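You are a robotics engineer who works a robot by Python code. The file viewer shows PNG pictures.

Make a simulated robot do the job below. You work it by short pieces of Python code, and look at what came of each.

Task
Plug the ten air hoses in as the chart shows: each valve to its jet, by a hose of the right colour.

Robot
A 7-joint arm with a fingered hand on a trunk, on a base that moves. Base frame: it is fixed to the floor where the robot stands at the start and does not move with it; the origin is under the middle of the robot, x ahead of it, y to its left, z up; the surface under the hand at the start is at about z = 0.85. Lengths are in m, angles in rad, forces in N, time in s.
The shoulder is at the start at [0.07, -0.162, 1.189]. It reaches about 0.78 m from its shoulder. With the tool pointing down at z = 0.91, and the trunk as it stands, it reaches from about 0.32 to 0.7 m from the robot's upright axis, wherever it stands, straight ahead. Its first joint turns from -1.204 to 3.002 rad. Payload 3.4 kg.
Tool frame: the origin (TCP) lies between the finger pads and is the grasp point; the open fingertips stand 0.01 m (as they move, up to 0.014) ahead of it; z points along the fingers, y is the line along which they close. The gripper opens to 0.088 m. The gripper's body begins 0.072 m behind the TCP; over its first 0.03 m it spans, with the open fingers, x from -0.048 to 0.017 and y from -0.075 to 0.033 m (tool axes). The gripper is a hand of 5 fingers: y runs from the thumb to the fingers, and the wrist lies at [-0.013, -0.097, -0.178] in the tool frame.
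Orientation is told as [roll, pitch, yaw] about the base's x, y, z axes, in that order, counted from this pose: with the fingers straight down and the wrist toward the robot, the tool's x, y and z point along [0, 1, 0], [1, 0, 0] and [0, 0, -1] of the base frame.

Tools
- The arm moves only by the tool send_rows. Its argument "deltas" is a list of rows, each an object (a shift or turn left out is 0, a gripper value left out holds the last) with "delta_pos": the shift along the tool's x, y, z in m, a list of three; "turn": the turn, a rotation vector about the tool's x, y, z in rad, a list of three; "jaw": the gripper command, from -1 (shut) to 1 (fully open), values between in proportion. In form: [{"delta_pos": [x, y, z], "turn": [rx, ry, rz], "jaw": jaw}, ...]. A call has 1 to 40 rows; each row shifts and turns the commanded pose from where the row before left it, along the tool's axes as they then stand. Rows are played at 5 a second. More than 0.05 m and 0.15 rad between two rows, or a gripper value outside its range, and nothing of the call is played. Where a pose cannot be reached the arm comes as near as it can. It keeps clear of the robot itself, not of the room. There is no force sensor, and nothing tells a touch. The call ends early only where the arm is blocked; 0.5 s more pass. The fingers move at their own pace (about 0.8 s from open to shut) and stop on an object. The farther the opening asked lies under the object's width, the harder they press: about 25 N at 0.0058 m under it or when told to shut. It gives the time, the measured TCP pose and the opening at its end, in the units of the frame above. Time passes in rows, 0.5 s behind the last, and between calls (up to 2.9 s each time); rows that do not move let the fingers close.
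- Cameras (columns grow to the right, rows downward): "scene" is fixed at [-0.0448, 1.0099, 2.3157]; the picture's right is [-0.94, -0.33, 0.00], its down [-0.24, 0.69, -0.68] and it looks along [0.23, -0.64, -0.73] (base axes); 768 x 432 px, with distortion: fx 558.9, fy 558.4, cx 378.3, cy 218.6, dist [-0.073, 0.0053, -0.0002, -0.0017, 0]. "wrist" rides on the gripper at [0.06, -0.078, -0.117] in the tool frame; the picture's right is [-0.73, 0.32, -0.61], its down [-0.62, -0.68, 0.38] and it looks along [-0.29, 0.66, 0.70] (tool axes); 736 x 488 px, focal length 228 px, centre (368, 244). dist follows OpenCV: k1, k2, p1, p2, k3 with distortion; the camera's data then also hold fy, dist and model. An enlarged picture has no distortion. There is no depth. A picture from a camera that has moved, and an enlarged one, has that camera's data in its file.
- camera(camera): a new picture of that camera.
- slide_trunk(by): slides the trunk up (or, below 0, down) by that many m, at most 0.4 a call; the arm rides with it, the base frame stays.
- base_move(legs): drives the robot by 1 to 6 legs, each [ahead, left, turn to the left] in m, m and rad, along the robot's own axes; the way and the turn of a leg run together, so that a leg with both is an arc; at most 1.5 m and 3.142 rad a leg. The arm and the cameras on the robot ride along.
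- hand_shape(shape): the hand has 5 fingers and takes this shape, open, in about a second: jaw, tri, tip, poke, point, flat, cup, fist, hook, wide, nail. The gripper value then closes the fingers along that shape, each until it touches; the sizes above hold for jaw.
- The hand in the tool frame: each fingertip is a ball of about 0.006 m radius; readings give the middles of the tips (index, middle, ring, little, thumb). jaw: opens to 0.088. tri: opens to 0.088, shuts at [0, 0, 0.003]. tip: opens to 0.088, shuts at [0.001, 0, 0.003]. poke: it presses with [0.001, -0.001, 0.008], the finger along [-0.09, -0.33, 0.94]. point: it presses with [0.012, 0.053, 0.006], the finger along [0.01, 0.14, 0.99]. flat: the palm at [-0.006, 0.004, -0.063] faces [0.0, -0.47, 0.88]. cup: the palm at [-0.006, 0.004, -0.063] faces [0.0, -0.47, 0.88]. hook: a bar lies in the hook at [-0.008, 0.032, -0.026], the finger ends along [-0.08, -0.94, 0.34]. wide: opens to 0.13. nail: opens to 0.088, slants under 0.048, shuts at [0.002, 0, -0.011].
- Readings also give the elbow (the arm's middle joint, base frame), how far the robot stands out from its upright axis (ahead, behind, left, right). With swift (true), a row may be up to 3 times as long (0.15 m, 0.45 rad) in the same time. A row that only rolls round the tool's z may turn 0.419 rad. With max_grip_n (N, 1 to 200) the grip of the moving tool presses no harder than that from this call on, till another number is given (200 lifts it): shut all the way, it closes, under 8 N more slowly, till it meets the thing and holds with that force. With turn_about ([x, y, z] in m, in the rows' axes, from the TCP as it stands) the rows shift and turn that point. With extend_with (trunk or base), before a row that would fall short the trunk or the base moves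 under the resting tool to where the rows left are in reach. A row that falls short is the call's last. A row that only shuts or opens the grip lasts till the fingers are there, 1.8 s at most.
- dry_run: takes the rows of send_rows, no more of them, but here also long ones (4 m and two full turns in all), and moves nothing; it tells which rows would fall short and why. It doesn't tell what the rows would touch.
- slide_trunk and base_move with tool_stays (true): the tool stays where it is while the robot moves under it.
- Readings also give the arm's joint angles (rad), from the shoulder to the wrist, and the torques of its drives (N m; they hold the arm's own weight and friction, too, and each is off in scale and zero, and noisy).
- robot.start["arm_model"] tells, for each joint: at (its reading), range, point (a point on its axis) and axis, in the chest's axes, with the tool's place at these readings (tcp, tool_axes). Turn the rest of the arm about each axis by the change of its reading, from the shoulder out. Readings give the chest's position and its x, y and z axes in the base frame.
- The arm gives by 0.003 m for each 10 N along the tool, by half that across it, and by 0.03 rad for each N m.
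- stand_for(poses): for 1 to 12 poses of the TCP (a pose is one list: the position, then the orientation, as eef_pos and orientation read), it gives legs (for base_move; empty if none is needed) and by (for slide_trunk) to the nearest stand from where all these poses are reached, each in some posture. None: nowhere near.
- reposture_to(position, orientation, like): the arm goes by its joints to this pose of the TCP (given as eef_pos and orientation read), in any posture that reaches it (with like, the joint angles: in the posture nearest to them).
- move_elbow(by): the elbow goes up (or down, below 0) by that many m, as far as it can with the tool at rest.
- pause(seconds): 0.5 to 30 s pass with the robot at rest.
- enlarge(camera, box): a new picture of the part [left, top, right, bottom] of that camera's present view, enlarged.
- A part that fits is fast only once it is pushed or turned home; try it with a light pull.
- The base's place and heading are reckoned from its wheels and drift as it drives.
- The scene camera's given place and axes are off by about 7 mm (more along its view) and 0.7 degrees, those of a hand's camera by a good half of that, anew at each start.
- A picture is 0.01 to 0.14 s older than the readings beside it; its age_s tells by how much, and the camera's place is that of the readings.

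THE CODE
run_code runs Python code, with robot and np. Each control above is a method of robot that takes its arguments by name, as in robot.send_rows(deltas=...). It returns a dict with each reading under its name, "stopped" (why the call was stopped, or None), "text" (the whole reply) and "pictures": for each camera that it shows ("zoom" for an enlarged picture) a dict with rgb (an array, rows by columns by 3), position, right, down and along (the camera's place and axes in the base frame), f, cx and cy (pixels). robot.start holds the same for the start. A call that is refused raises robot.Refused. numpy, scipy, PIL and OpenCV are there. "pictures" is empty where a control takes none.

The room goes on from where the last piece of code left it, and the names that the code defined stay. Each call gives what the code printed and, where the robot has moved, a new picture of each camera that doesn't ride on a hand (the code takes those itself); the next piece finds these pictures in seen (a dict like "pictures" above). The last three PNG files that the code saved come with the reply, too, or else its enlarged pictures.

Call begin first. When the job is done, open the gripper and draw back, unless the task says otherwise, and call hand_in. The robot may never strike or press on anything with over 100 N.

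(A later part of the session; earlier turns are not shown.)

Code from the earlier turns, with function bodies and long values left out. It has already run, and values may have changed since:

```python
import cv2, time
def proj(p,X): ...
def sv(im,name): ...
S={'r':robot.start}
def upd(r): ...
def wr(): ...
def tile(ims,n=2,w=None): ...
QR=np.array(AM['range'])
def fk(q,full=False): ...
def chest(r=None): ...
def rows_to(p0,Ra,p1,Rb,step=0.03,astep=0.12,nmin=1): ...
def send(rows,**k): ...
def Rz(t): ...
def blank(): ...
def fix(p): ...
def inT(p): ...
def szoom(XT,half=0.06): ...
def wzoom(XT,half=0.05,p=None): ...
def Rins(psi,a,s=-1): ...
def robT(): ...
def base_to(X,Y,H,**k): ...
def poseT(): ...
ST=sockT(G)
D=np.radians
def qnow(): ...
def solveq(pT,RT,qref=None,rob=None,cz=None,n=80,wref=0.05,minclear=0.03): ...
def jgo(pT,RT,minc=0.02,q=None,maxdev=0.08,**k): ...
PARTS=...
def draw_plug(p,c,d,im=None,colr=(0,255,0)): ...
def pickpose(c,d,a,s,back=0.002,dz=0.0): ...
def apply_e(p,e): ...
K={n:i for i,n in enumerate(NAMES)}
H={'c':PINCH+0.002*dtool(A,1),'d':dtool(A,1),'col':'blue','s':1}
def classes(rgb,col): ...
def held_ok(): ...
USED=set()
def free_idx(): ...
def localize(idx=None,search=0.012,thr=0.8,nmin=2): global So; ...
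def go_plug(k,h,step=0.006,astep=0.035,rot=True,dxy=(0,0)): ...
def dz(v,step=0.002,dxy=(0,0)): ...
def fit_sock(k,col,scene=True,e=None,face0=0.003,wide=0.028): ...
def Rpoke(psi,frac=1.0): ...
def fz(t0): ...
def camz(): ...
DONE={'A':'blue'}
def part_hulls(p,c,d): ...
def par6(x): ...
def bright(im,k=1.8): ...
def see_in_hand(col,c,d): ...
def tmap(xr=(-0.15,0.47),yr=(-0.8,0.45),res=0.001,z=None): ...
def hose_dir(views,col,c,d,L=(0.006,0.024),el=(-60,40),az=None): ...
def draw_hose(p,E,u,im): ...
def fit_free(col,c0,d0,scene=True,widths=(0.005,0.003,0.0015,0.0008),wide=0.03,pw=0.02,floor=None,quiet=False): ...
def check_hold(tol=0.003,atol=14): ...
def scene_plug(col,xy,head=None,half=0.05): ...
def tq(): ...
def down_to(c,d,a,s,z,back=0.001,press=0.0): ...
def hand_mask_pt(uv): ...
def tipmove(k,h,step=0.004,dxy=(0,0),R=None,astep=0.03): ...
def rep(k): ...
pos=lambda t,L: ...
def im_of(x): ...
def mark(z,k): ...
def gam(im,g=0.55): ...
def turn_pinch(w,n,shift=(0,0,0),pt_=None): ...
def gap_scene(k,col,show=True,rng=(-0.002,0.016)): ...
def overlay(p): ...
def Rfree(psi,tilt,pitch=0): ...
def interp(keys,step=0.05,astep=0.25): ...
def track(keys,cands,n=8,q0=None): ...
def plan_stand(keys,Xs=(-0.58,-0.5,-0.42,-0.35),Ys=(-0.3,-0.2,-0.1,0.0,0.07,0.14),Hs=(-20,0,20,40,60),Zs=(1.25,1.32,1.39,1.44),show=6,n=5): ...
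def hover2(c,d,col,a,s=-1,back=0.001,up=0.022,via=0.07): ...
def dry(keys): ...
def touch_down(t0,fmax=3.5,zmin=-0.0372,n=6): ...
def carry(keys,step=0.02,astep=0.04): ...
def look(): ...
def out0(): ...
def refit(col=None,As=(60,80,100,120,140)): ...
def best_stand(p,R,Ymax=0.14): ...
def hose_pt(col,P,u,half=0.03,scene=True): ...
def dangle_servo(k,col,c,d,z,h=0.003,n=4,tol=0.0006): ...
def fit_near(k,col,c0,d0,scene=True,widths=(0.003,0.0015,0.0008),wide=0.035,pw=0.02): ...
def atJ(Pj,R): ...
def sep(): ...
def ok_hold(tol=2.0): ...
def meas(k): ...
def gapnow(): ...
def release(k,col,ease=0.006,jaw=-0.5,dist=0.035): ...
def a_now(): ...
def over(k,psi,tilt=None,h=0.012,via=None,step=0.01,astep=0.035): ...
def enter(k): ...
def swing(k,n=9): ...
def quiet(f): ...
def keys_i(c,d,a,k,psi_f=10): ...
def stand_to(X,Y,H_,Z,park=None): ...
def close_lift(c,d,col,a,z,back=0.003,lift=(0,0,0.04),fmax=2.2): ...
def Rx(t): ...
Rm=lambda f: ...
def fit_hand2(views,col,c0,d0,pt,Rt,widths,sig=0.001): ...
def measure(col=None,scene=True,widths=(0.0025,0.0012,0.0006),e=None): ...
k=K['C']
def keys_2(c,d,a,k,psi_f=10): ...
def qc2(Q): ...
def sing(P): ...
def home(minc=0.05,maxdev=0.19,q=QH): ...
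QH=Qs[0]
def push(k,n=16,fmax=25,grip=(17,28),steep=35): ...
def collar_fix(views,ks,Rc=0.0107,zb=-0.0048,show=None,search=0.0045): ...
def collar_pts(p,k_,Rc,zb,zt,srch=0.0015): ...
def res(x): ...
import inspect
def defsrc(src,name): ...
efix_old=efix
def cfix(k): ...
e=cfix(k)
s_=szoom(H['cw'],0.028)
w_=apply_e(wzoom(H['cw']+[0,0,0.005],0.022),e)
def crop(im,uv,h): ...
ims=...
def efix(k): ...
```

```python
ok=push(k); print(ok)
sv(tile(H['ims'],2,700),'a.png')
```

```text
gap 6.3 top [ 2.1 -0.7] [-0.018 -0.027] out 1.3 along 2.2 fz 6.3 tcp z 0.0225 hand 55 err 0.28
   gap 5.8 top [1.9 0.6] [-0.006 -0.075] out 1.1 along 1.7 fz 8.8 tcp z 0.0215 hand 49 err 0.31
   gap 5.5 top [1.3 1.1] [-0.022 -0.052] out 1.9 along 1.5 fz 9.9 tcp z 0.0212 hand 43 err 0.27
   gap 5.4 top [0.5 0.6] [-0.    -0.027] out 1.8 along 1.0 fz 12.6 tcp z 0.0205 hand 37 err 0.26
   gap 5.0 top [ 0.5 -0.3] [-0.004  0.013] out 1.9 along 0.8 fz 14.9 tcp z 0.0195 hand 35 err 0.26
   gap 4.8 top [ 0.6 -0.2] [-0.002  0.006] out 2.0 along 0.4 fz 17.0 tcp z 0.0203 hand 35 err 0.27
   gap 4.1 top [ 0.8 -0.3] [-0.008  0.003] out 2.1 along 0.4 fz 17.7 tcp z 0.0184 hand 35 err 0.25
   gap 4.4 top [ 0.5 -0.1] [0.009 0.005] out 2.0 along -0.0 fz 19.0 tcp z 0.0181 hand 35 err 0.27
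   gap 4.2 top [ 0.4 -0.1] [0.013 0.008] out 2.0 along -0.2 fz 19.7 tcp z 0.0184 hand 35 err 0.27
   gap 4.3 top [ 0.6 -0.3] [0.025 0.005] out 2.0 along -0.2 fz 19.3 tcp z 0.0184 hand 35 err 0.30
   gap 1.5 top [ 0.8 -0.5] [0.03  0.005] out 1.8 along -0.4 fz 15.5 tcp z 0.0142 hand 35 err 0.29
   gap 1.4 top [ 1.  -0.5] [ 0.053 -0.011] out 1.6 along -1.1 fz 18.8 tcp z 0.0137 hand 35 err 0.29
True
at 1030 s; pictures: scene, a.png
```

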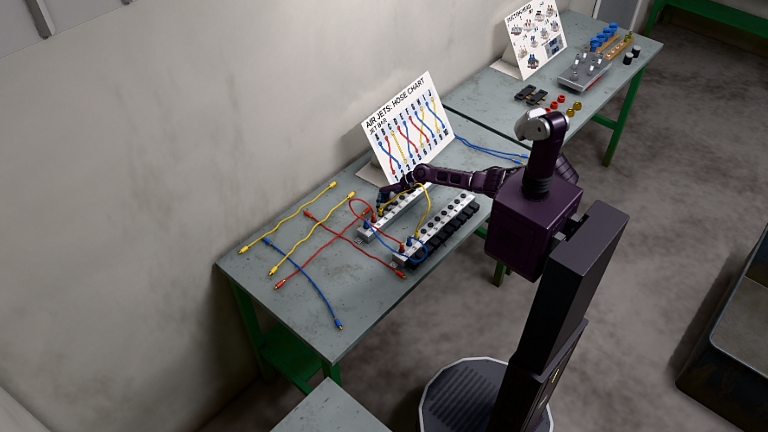

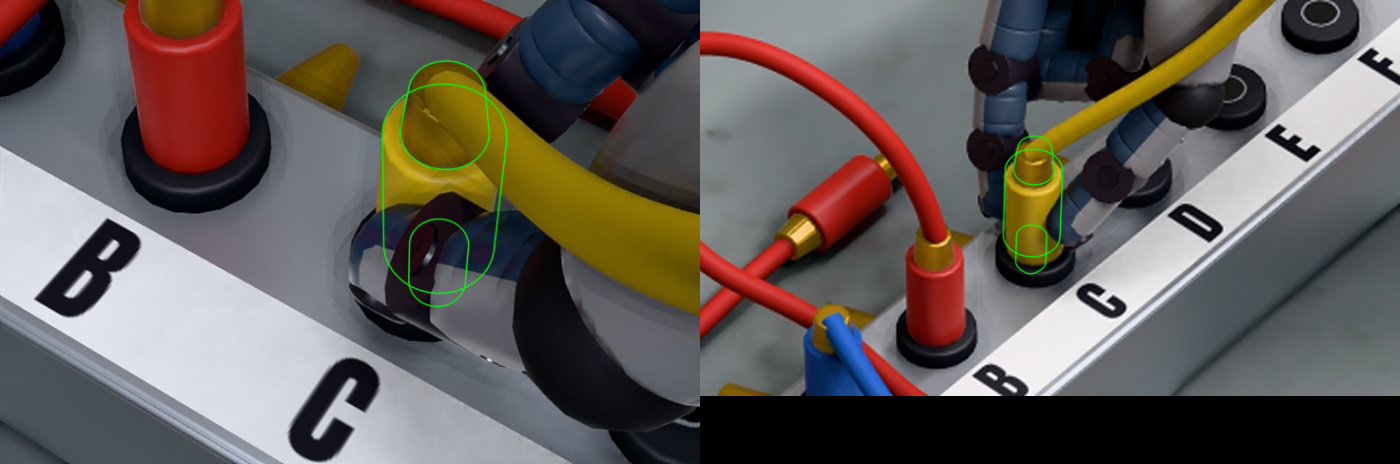

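```python
g,im=release(k,'yellow'); g2,im2=gap_scene(k,'yellow')
sv(tile(im+[im2,wr()['rgb']],2,700),'a.png')
```

```text
fz 8.1
C gap 0.2 mm tilt [1.4 1.2] xy [ 0.2 -0.1] fit 0.32
C collar gap -1.4 score 1.00 dx 0
at 1034 s; pictures: scene, a.png
```

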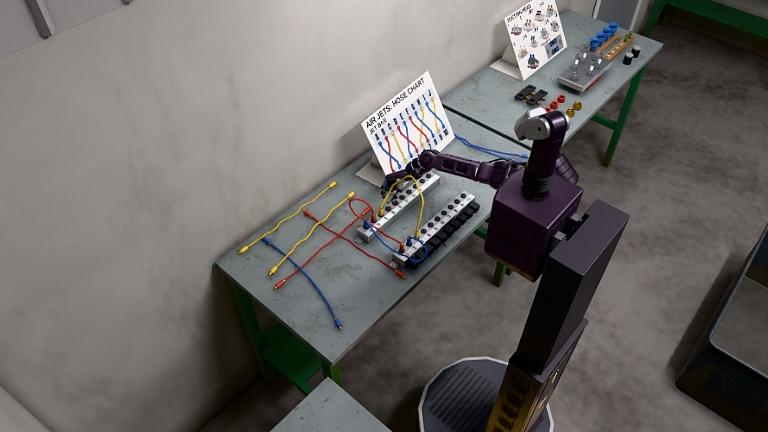

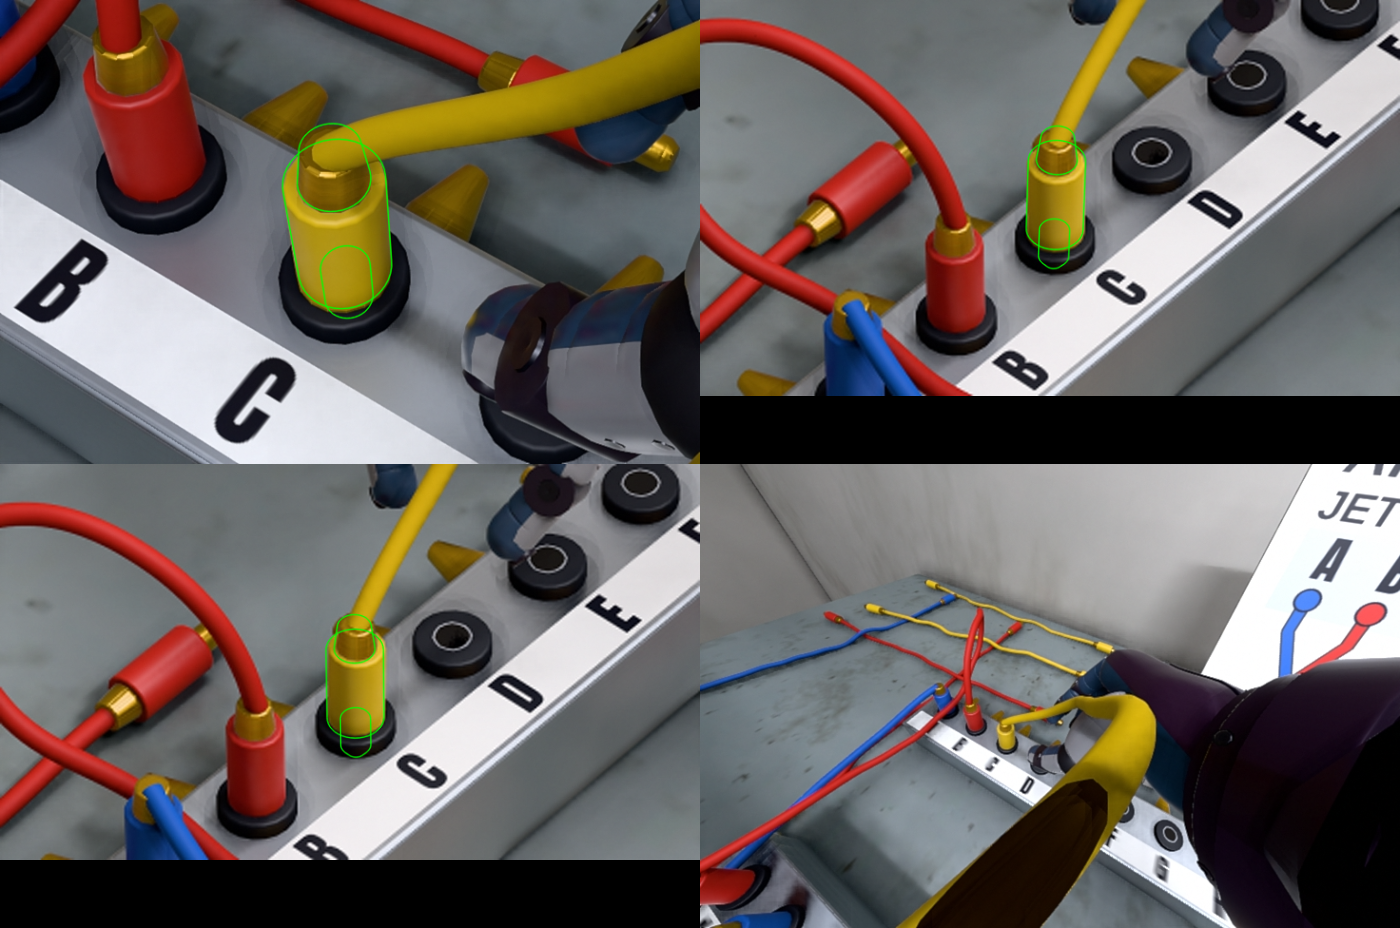

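```python
USED.add(k) if isinstance(USED,set) else USED.append(k)
print(USED,DONE)
print(poseT()[0].round(3),qnow().round(2))
sv(gam(szoom([0.1,-0.13,0.07],0.14)['rgb']),'a.png')
```

```text
{0, 1, 2, 10, 11, 12} {'A': 'blue', 'B': 'red', '1': 'red', '2': 'blue', '3': 'yellow'}
[ 0.159 -0.113  0.048] [ 0.67  0.45 -0.62  1.05  1.29 -0.82  0.02]
at 1034 s; pictures: a.png
```

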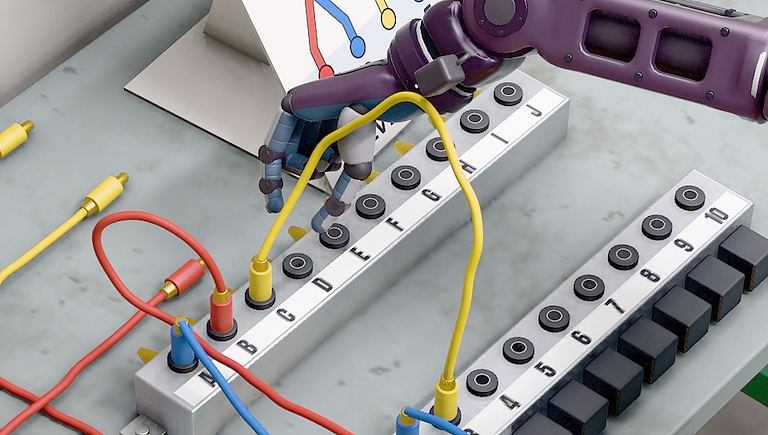

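```python
DONE['C']='yellow'
pt,Rt=poseT()
keys=[(pt+[0.0,-0.05,0.01],None),(pt+[-0.01,-0.11,0.03],None),([0.10,-0.25,0.14],Rins(D(10),D(45)))]
if dry(keys): carry(keys,step=0.012)
print(qnow().round(2))
sv(tile([gam(szoom([0.1,-0.13,0.07],0.14)['rgb']),wr()['rgb']],2),'a.png')
```

```text
Traceback (most recent call last):
  File "code210", line 4, in <module>
    if dry(keys): carry(keys,step=0.012)
       ~~~^^^^^^
  File "code122", line 11, in dry
    p_=np.array(p_,float); rows+=rows_to(pt,Rt,p_,R_,0.12,0.4); pt,Rt=p_,R_
                                 ~~~~~~~^^^^^^^^^^^^^^^^^^^^^^
  File "code4", line 20, in rows_to
    d=p1-p0; w=rv(Ra.T@Rb)
                  ~~~~^~~
ValueError: matmul: Input operand 1 does not have enough dimensions (has 0, gufunc core with signature (n?,k),(k,m?)->(n?,m?) requires 1)
at 1034 s; pictures: none, as the robot has not moved
```

```python
def dry(keys):
    pt,Rt=poseT(); rows=[]
    for p_,R_ in keys:
        p_=np.array(p_,float); R_=Rt if R_ is None else R_; rows+=rows_to(pt,Rt,p_,R_,0.12,0.4); pt,Rt=p_,R_
    t=robot.dry_run(deltas=rows[:40])['text']; ok='every row is in reach' in t
    print(len(rows),'rows',t[:60 if ok else 600]); return ok
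if dry(keys): carry(keys,step=0.012)
print(qnow().round(2))
sv(tile([gam(szoom([0.1,-0.13,0.07],0.14)['rgb']),wr()['rgb']],2),'a.png')
```

```text
3 rows every row is in reach
fingertips at the last pose, as now be
[ 0.51  0.82 -0.38  1.27  1.72 -1.05 -0.1 ]
at 1038 s; pictures: scene, a.png
```

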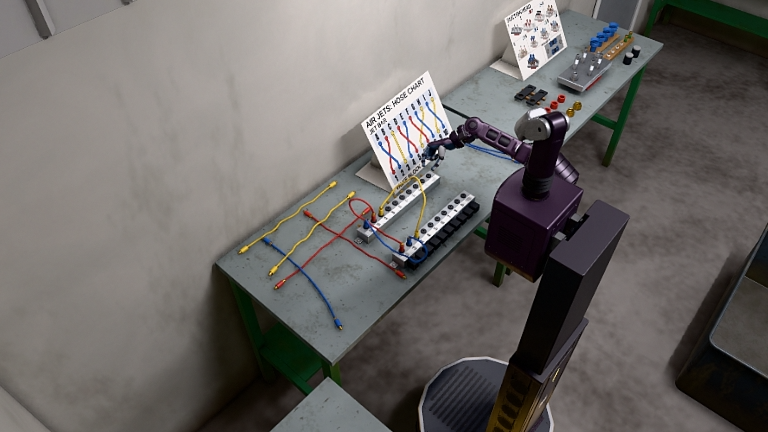

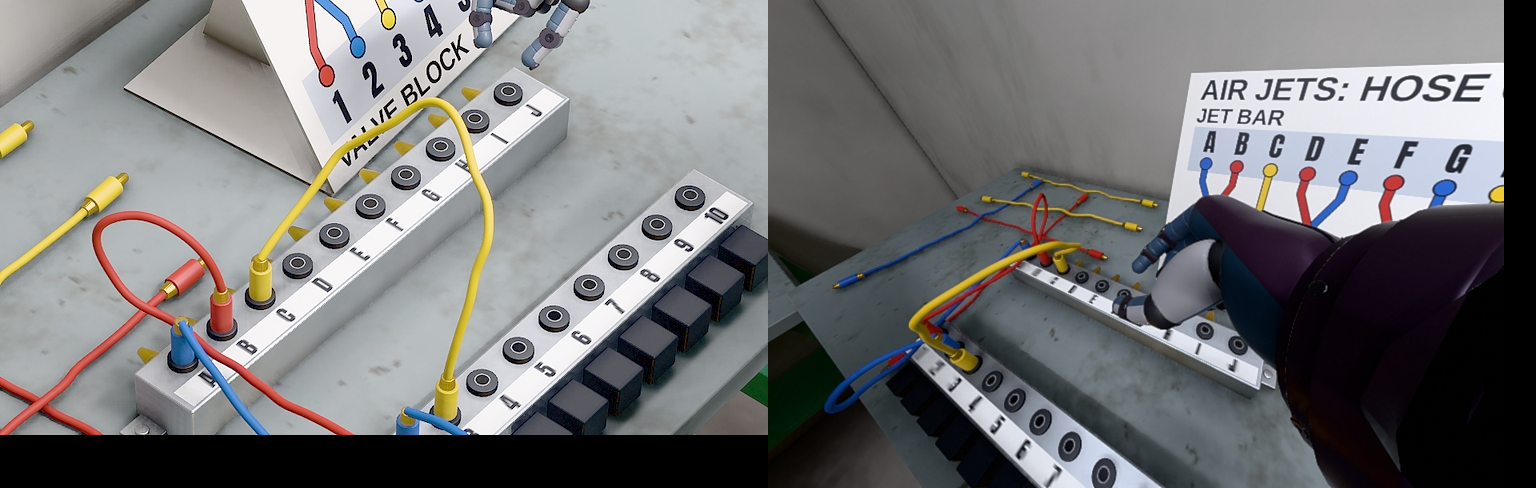

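```python
def carve(col,views,box,res=0.002):
    g=[np.arange(a,b,res) for a,b in box]; P=np.stack(np.meshgrid(*g,indexing='ij'),-1).reshape(-1,3)
    for p in views:
        b,_=classes(p['rgb'],col); m=(b>0.5); uv=np.round(proj(p,P)); ok=np.isfinite(uv).all(1)&(uv[:,0]>=0)&(uv[:,1]>=0)&(uv[:,0]<m.shape[1])&(uv[:,1]<m.shape[0])
        P=P[ok]; uv=uv[ok].astype(int); P=P[m[uv[:,1],uv[:,0]]]
    return P
def plot3(Ps,box,res=0.001,cols=None):
    ims=[]
    for (i,j) in ((1,0),(1,2),(0,2)):
        W=int((box[i][1]-box[i][0])/res); Hh=int((box[j][1]-box[j][0])/res); im=np.zeros((Hh,W,3),np.uint8)+30
        uvf=lambda P: np.c_[((box[i][1]-P[:,i]) if i==1 else (P[:,i]-box[i][0]))/res,(box[j][1]-P[:,j])/res].astype(int)
        for v in np.arange(-1,1,0.05):
            P=np.zeros((1,3)); P[0,i]=v; P[0,j]=v; u_,v_=uvf(P)[0]
            cv2.line(im,(int(u_),0),(int(u_),Hh),(70,70,70),1); cv2.line(im,(0,int(v_)),(W,int(v_)),(70,70,70),1)
            cv2.putText(im,'%.2f'%v,(int(u_)-15,Hh-3),0,0.33,(200,200,200),1); cv2.putText(im,'%.2f'%v,(0,int(v_)),0,0.33,(200,200,200),1)
        for q_ in uvf(ST): cv2.circle(im,(int(q_[0]),int(q_[1])),5,(150,150,150),1)
        for P,c_ in zip(Ps,cols or [(255,220,0)]*9):
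            for q_ in uvf(P): cv2.circle(im,(int(q_[0]),int(q_[1])),1,c_,-1)
        ims.append(im)
    return tile(ims,3)
quiet(localize)
box=[(-0.06,0.24),(-0.28,0.05),(0.0,0.24)]
vs=[szoom([0.1,-0.13,0.07],0.14),wzoom([0.08,-0.11,0.09],0.10)]
P=carve('yellow',vs,box); print(len(P))
sv(plot3([P],box,0.0007),'a.png')
```

```text
13077
at 1038 s; pictures: a.png
```

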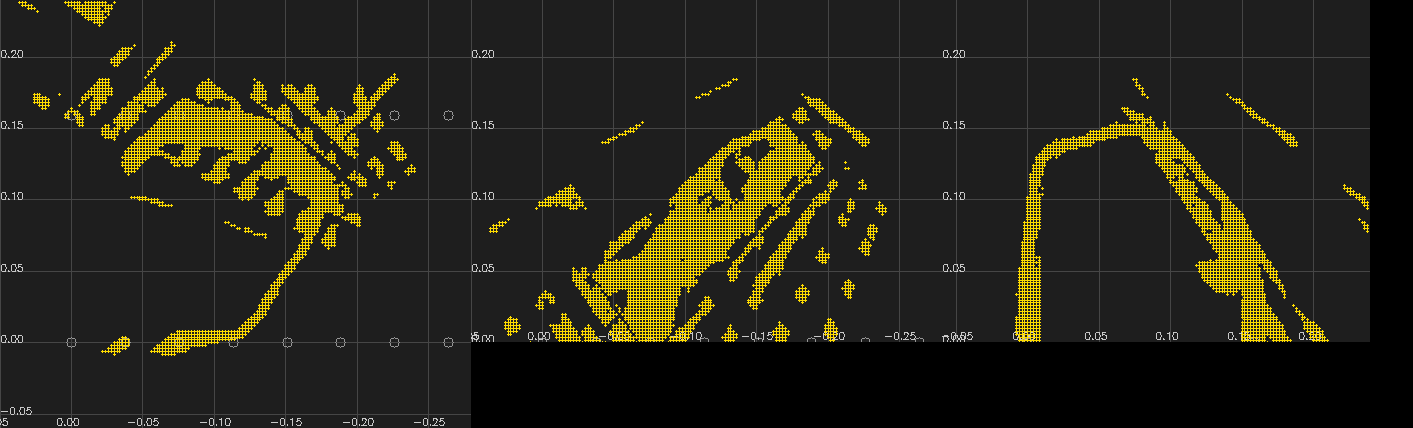

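```python
send([{'jaw':-1}],max_grip_n=11)
R=Rins(D(10),D(65))
keys=[([0.075,-0.22,0.118],R),([0.075,-0.10,0.135],R),([0.075,-0.03,0.135],R),([0.075,0.03,0.11],R)]
if dry(keys):
    carry(keys[:2],step=0.012); a1=gam(szoom([0.1,-0.08,0.1],0.14)['rgb'])
    carry(keys[2:],step=0.012); print(qnow().round(2))
    sv(tile([a1,gam(szoom([0.1,-0.03,0.1],0.14)['rgb']),wr()['rgb']],2),'a.png')
```

```text
5 rows every row is in reach
fingertips at the last pose, as now be
[ 0.42  0.38 -0.6   1.47  1.44 -0.66  0.31]
at 1049 s; pictures: scene, a.png
```

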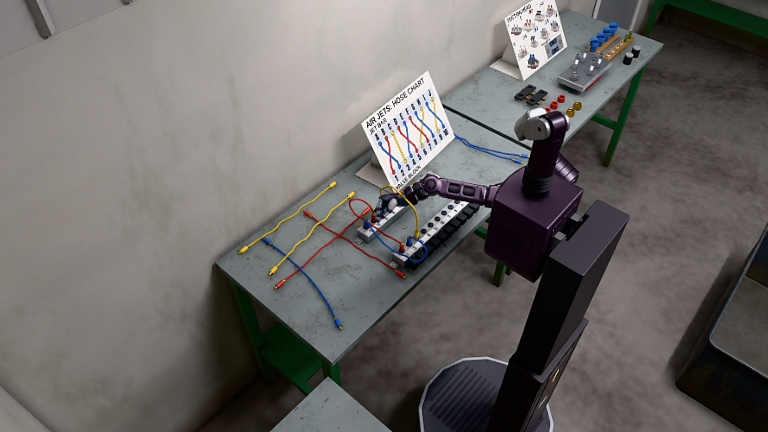

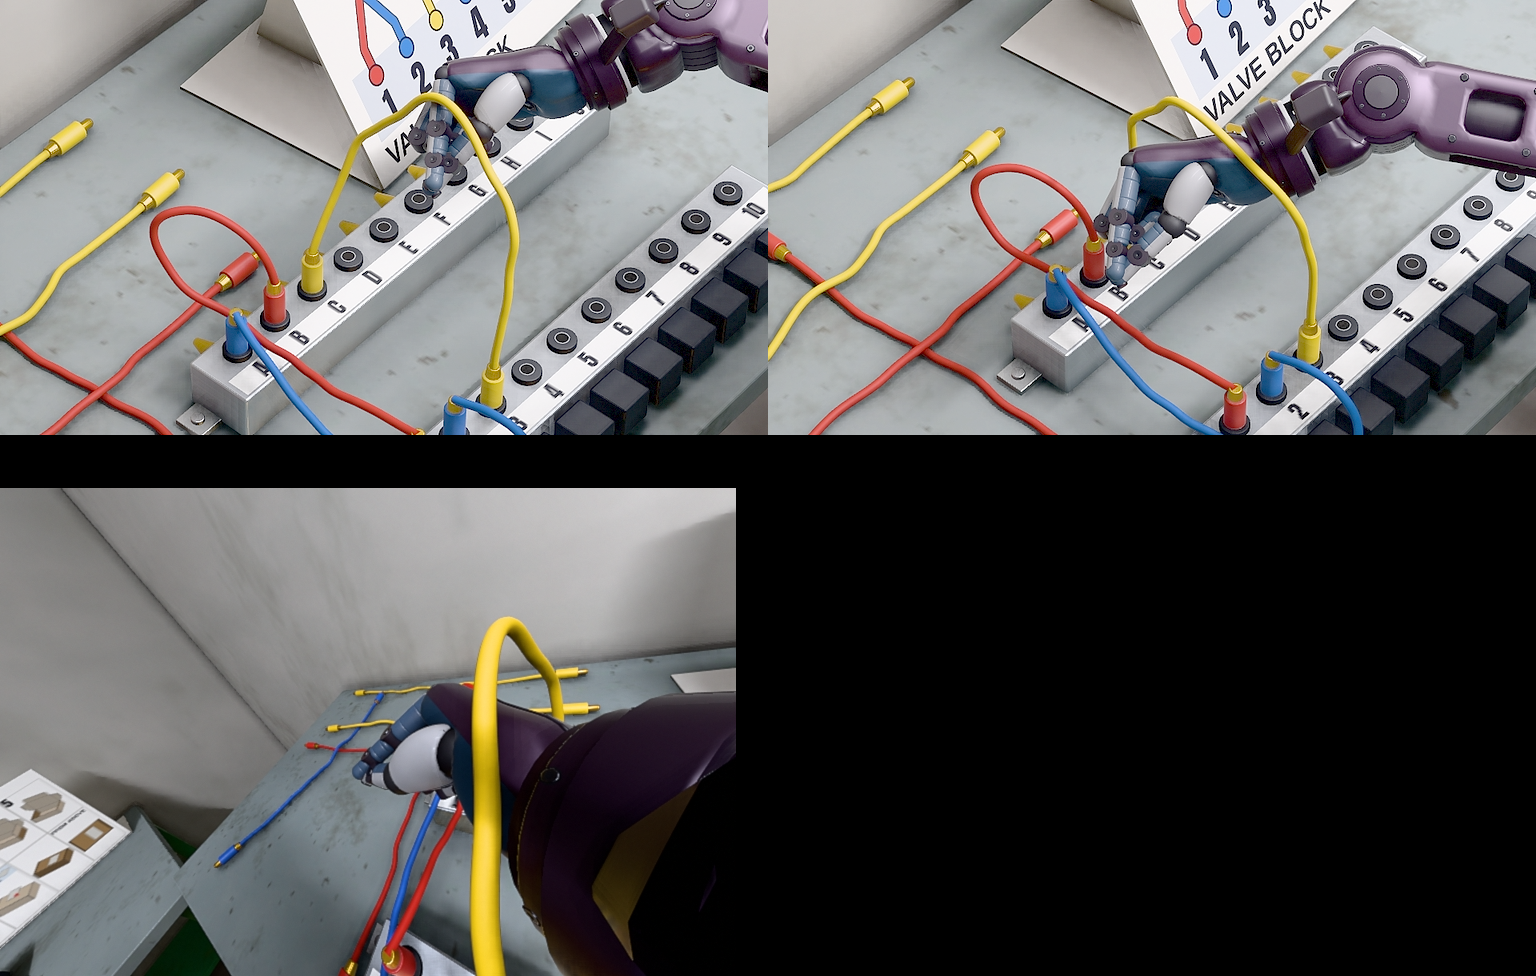

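```python
box=[(-0.06,0.24),(-0.2,0.1),(0.0,0.28)]
vs=[szoom([0.1,-0.03,0.1],0.14),inT(fix(wr()))]
P=carve('yellow',vs,box); print(len(P), vs[1]['position'].round(3), poseT()[0].round(3))
sv(plot3([P],box,0.0007),'a.png')
```

```text
5199 [ 0.006 -0.07   0.218] [0.076 0.03  0.112]
at 1049 s; pictures: a.png
```

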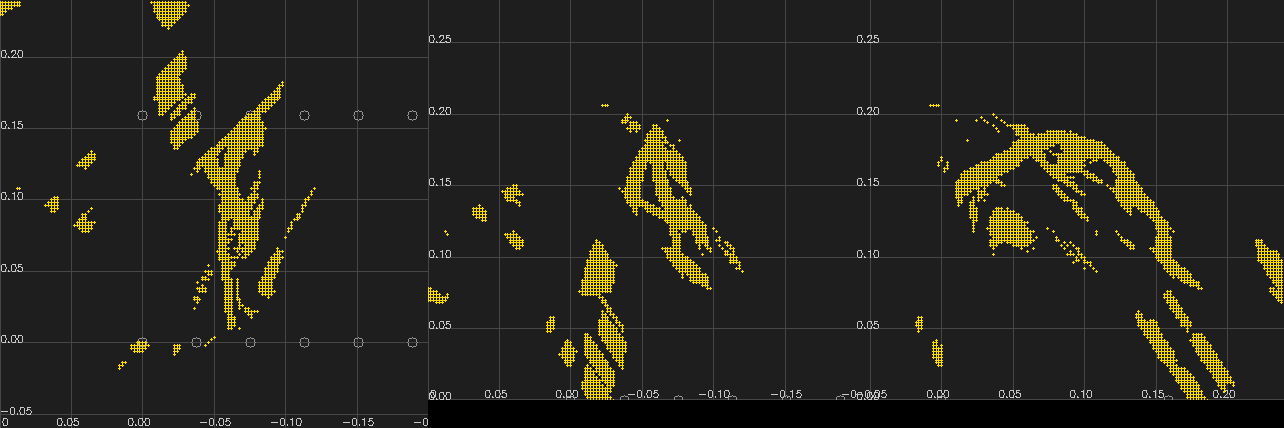

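```python
R=Rins(D(10),D(65)); R2=Rins(D(10),D(5))
keys=[([0.075,-0.05,0.09],R),([0.075,-0.2,0.09],R),([0.08,-0.23,0.13],R2)]
if dry(keys):
    carry(keys,step=0.015,astep=0.08); print(qnow().round(2))
    box=[(-0.06,0.24),(-0.22,0.1),(0.0,0.24)]
    vs=[szoom([0.1,-0.08,0.1],0.14),inT(fix(wr()))]; P=carve('yellow',vs,box)
    sv(tile([gam(vs[0]['rgb']),vs[1]['rgb']],2),'a.png'); sv(plot3([P],box,0.0008),'b.png')
```

```text
6 rows every row is in reach
fingertips at the last pose, as now be
[ 0.57  0.91 -0.65  1.81  0.84 -1.11  0.47]
at 1057 s; pictures: scene, a.png, b.png
```

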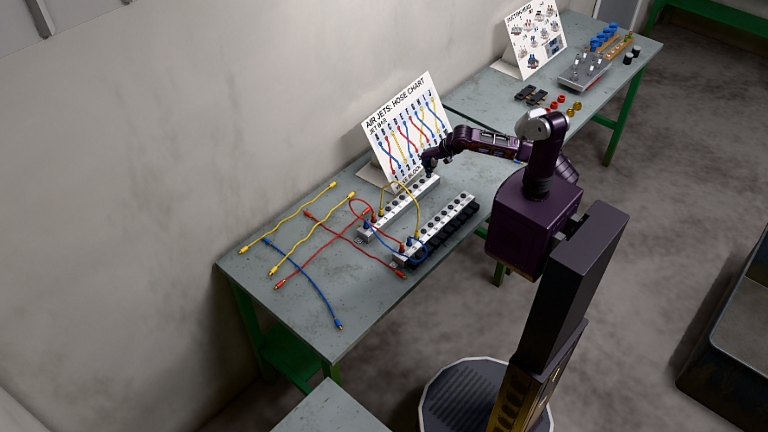

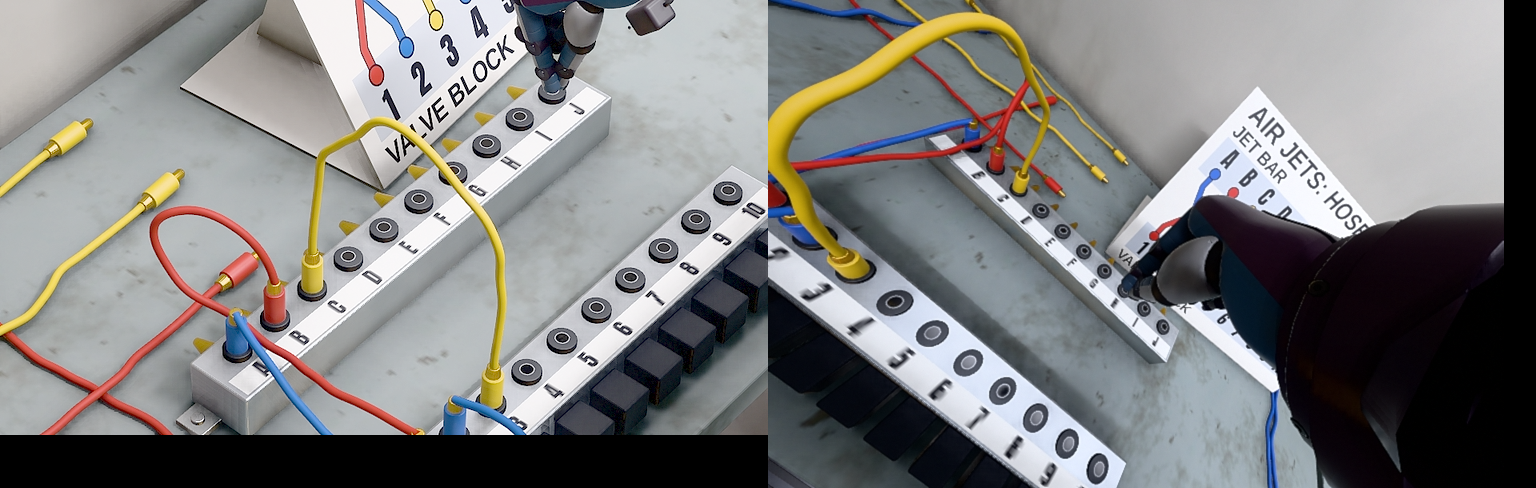

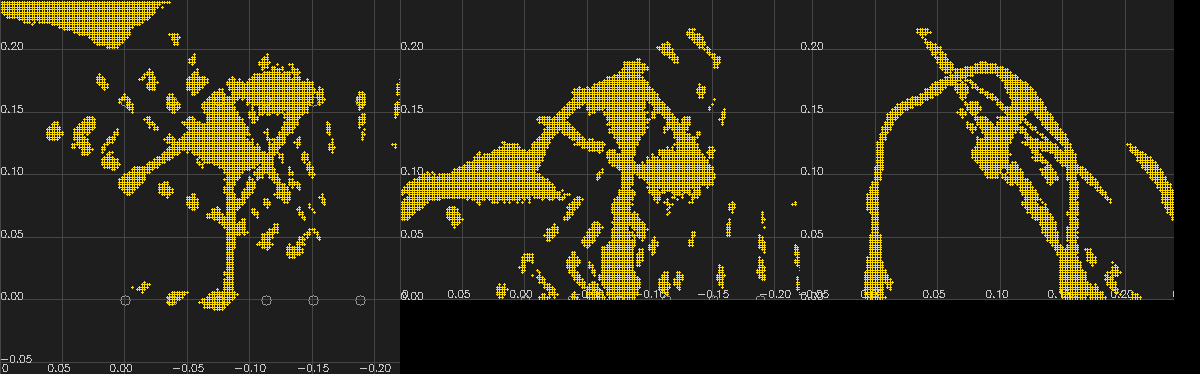

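```python
def arc_keys(Yc,X,r,th0,th1,R,n=5,under=0.024,lag=0.008):
    return [([X,Yc+r*np.sin(t)-lag,0.034+r*np.cos(t)-under],R) for t in D(np.linspace(th0,th1,n))]
R2=Rins(D(10),D(0))
keys=[([0.088,-0.13,0.16],R2)]+arc_keys(-0.0754,0.088,0.15,0,62,R2)
if dry(keys):
    carry(keys,step=0.012,astep=0.08); print(qnow().round(2)); a1=gam(szoom([0.1,-0.03,0.1],0.14)['rgb'])
    pt,Rt=poseT(); carry([(pt+[0,-0.04,0.03],None),([0.088,-0.12,0.19],None),([0.088,-0.22,0.15],None)],step=0.02)
    sv(tile([a1,gam(szoom([0.1,-0.03,0.1],0.14)['rgb']),wr()['rgb']],2),'a.png')
```

```text
6 rows every row is in reach
fingertips at the last pose, as now be
[ 1.1   0.28 -1.57  1.57  0.49 -1.22  1.3 ]
at 1070 s; pictures: scene, a.png
```

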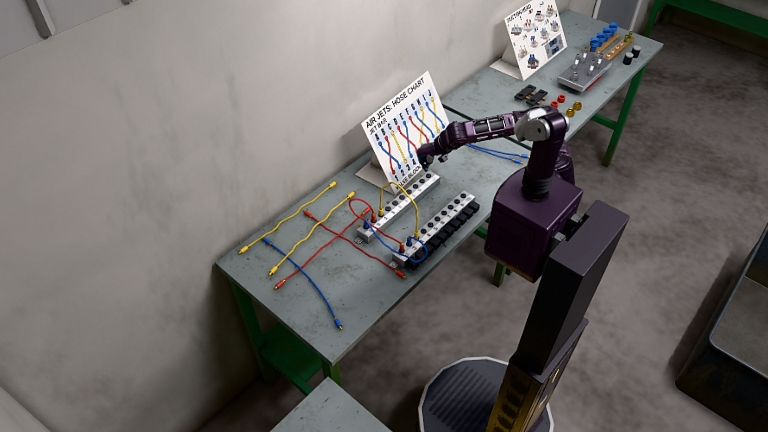

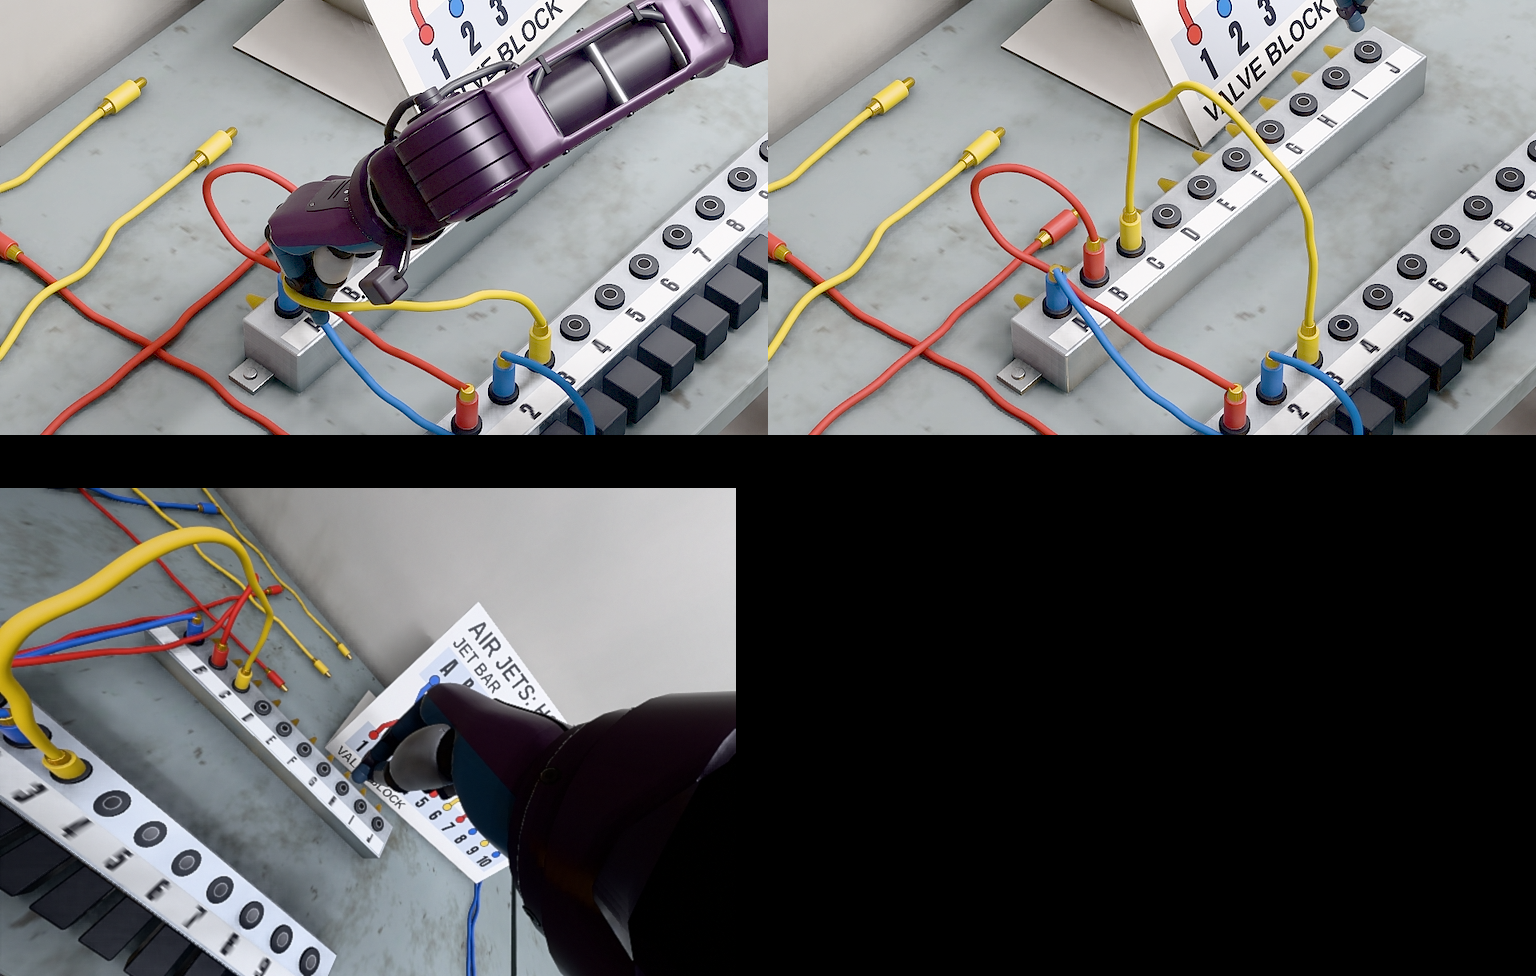

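```python
sv(tmap(),'a.png')
```

```text
at 1070 s; pictures: a.png
```

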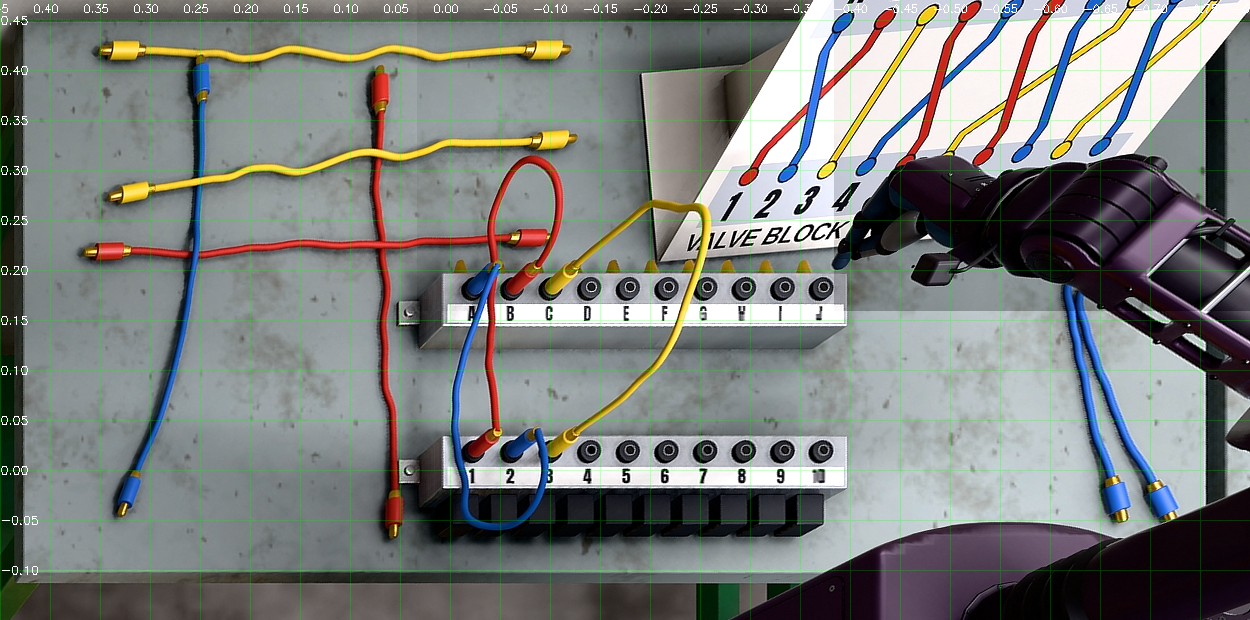

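```python
def Rside(phi,a,pitch=85):
    "hand on its side, hose trailing toward heading phi (deg); pitch 0 = plug upright"
    return Rz(D(phi+90))@Rx(D(pitch))@Rins(D(-90),D(a))
col='blue'; k=K['4']
c,d,hs=scene_plug(col,(-0.03,-0.665),D(-170))
pg,Rg=pickpose(c,d,D(65),-1,0.003)
keys=[(pg,Rg),(pg+[-0.005,0,0.04],Rg),([-0.04,-0.64,0.07],Rside(0,65)),([-0.05,-0.6,0.18],Rside(-10,60,100)),([-0.05,-0.45,0.18],Rside(-35,50,100)),([-0.02,-0.2,0.09],Rside(-62,42)),([-0.01,-0.2,0.09],Rside(-55,40,0)),(ST[k]+[0,0,0.035],Rins(D(-30),D(38))),(ST[k]+[0,0,0.01],Rins(D(-30),D(33)))]
st,qs=plan_stand(keys,Ys=(-0.5,-0.4,-0.3,-0.2,-0.1),Hs=(-20,0,20,40,60))
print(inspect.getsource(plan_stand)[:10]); print(robT(),chest()[0])
sv(draw_plug(hs,c,d),'a.png')
```

```text
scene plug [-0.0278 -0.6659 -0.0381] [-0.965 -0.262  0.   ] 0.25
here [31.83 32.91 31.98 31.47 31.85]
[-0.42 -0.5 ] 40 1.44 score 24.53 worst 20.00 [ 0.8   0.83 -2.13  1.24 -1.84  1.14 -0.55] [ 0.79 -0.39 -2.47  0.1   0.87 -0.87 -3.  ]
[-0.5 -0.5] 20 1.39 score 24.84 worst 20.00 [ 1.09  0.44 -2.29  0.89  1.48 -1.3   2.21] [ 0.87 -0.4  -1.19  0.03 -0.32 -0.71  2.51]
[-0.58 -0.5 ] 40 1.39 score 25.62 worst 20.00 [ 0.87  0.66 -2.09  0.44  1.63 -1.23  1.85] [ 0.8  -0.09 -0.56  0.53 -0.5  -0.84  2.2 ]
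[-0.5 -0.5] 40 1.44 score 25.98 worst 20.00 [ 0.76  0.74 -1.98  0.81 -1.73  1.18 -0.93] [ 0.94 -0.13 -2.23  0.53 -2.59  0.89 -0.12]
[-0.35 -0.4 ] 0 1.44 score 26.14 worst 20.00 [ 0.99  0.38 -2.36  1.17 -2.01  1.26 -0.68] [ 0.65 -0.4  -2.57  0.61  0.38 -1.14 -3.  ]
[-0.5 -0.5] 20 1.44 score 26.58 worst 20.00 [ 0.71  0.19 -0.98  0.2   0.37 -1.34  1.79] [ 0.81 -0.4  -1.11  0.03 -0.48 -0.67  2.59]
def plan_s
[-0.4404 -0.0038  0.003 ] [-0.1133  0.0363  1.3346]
at 1070 s; pictures: a.png
```

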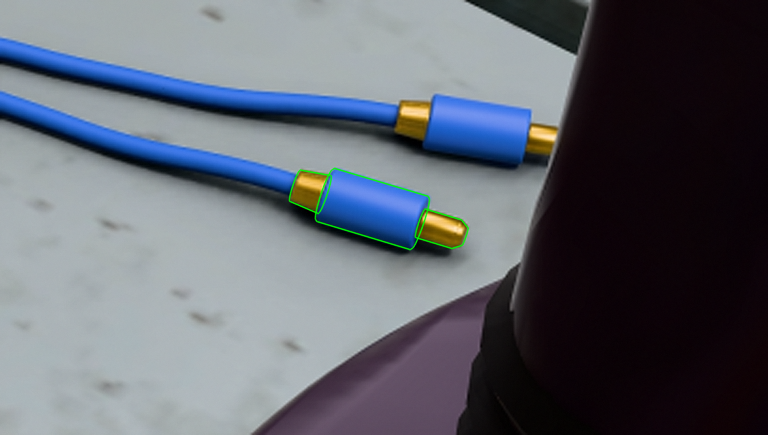

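```python
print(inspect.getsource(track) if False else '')
kA=keys[:4]
stA,qA=plan_stand(kA,Xs=(-0.66,-0.58,-0.5,-0.42),Ys=(-0.7,-0.6,-0.5,-0.4,-0.3),Hs=(-40,-20,0,20,40,60),show=5)
kB=keys[5:]
stB,qB=plan_stand(kB,Xs=(-0.66,-0.58,-0.5,-0.42),Ys=(-0.5,-0.4,-0.3,-0.2,-0.1,0),Hs=(-40,-20,0,20,40,60),show=5)
blank()
```

```text
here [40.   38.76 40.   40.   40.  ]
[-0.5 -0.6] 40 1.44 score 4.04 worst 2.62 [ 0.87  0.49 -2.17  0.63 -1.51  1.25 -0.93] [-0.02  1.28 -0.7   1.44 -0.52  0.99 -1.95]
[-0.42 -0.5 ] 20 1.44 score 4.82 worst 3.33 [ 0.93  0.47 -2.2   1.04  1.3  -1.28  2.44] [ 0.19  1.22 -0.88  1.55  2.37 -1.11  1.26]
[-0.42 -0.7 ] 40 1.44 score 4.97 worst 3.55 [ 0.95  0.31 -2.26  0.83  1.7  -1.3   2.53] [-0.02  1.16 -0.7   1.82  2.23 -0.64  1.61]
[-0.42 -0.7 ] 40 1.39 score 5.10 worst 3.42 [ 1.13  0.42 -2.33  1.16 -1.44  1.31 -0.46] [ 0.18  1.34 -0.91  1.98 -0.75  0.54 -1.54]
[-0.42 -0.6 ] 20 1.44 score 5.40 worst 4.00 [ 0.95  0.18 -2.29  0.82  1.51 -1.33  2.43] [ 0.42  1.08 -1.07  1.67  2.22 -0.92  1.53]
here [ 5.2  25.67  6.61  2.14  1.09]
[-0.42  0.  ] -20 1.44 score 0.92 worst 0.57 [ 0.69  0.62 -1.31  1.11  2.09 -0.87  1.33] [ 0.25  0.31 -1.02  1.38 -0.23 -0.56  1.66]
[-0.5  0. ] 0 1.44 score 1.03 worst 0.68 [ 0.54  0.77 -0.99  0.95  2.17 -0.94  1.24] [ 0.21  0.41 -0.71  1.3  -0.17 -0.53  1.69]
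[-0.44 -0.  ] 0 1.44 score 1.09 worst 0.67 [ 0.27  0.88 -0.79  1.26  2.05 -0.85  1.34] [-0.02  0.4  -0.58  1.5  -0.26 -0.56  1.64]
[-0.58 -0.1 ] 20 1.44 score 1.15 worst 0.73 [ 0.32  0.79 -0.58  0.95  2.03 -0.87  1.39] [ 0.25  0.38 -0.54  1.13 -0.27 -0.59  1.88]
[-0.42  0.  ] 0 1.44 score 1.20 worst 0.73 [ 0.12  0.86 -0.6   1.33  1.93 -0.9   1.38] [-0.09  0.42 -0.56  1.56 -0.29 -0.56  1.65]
at 1070 s; pictures: n.png
```

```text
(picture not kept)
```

```python
for a in (65,78):
    pg,Rg=pickpose(c,d,D(a),-1,0.003)
    kA=[(pg,Rg),(pg+[-0.005,0,0.04],Rg),([-0.04,-0.64,0.07],Rside(-5,60)),([-0.05,-0.58,0.15],Rside(-20,55,95))]
    print(a); stA,qA=plan_stand(kA,Xs=(-0.58,-0.5,-0.42,-0.35),Ys=(-0.9,-0.8,-0.7,-0.6,-0.5,-0.4),Hs=(0,20,40,60,80),Zs=(1.3,1.37,1.44),show=5)
print(S['r'].get('stands out'), [kk for kk in S['r'].keys()])
blank()
```

```text
65
here [40. 40. 40. 40.]
[-0.5 -0.7] 60 1.44 score 3.90 worst 2.39 [ 0.8   0.64 -2.1   0.63 -1.32  1.23 -0.88] [-0.58  1.28 -0.33  1.57 -0.12  0.58 -2.24]
[-0.5 -0.6] 40 1.44 score 3.96 worst 2.62 [ 0.87  0.49 -2.17  0.63 -1.51  1.24 -0.93] [-0.04  1.22 -0.71  1.47 -0.55  0.79 -1.97]
[-0.42 -0.8 ] 60 1.44 score 3.99 worst 2.83 [ 0.9   0.43 -2.19  0.7  -1.25  1.29 -0.64] [-0.32  1.07 -0.45  1.84 -1.1   0.28 -1.32]
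[-0.42 -0.8 ] 80 1.44 score 4.56 worst 2.82 [ 0.76  0.84 -2.06  0.97 -1.23  1.12 -0.56] [-0.11  1.48 -1.3   1.85 -1.79 -0.7  -0.3 ]
[-0.42 -0.6 ] 40 1.44 score 5.03 worst 3.12 [ 0.91  0.6  -2.21  1.13  1.48 -1.21  2.62] [-0.35  1.27 -0.59  1.77  2.64 -0.54  1.06]
78
here [40.   38.56 40.   40.  ]
[-0.42 -0.9 ] 80 1.44 score 3.02 worst 1.74 [ 0.88  0.64 -2.11  0.8  -1.29  1.18 -0.35] [-0.06  1.35 -0.99  1.78 -1.78 -0.33 -0.27]
[-0.5 -0.6] 40 1.44 score 3.20 worst 1.99 [ 0.93  0.62 -2.19  1.02 -1.8   1.13 -0.47] [-0.07  1.21 -0.65  1.47 -0.59  0.8  -1.95]
[-0.5 -0.8] 60 1.44 score 3.79 worst 2.69 [ 0.87  0.46 -2.08  0.55 -1.46  1.24 -0.62] [-0.17  1.09 -0.44  1.56 -0.78  0.51 -1.6 ]
[-0.42 -0.7 ] 60 1.44 score 4.21 worst 2.50 [ 0.88  0.76 -2.17  1.32 -1.76  1.1  -0.06] [ 0.53  1.44 -1.86  1.85 -2.16 -0.54 -0.13]
[-0.5 -0.6] 20 1.44 score 4.27 worst 3.03 [ 0.92  0.19 -2.14  0.62 -1.85  1.25 -0.74] [ 0.87  0.94 -1.63  1.34 -0.52  0.79 -1.92]
[0.566, 0.261, 0.261, 0.484] ['stopped', 'text', 'time_s', 'eef_pos', 'orientation', 'grip_width', 'shape', 'fingertips', 'joint angles', 'joint torques', 'elbow', "joints allow a turn about the tool's z of", 'trunk travel left (down, up)', 'robot x, y, heading', 'stands out', 'chest position', 'chest axes', 'pictures']
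at 1070 s; pictures: n.png
```

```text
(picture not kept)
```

```python
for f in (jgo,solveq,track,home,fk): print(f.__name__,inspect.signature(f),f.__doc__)
print(QH,QR.round(2).tolist())
upd(robot.slide_trunk(by=float(1.44-chest()[0][2])))
base_to(-0.48,-0.6,D(40)); print(poseT()[0].round(3),qnow().round(2),chest()[0])
quiet(lambda: localize(search=0.025)); p=localize()
sv(wr()['rgb'],'a.png')
```

```text
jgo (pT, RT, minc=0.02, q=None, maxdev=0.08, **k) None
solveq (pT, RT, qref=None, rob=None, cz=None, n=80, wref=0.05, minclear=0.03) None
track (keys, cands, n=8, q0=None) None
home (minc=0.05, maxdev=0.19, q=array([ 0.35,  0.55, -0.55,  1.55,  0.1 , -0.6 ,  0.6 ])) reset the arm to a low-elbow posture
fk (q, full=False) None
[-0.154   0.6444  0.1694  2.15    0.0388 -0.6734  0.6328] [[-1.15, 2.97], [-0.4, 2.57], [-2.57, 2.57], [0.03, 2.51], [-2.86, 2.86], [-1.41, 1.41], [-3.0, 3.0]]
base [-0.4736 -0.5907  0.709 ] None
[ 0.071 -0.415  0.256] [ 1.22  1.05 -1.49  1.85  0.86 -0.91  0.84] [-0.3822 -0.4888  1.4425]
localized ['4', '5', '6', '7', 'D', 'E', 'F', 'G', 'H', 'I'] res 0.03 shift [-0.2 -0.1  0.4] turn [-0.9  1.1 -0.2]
at 1083 s; pictures: scene, a.png
```

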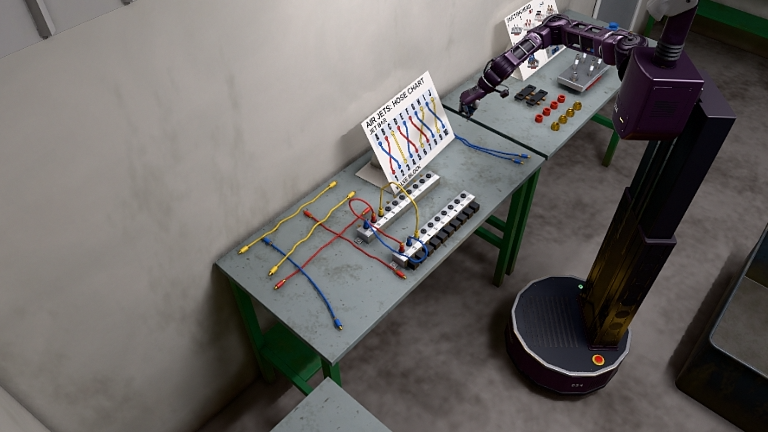

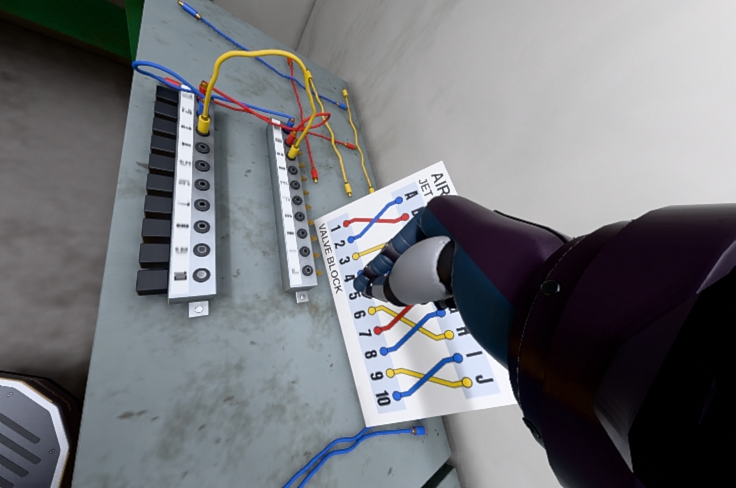

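```python
a=D(75); pg,Rg=pickpose(c,d,a,-1,0.003)
send([{'jaw':-0.5}],max_grip_n=11)
if dry([(pg+[0,0,0.12],Rg),(pg,Rg)]+kA[1:]):
    carry([(pg+[0,0,0.12],Rg)],step=0.03,astep=0.12)
    c,d,z=hover2(c,d,col,a,back=0.003,via=0)
    sv(draw_plug(z,c,d),'a.png')
```

```text
13 rows every row is in reach
fingertips at the last pose, as now be
plug [-0.0326 -0.6754 -0.0381] [-0.894 -0.449  0.   ] 0.19 q [ 0.97  0.76 -2.21  1.26  1.28 -1.16  2.74]
at 1093 s; pictures: scene, a.png
```

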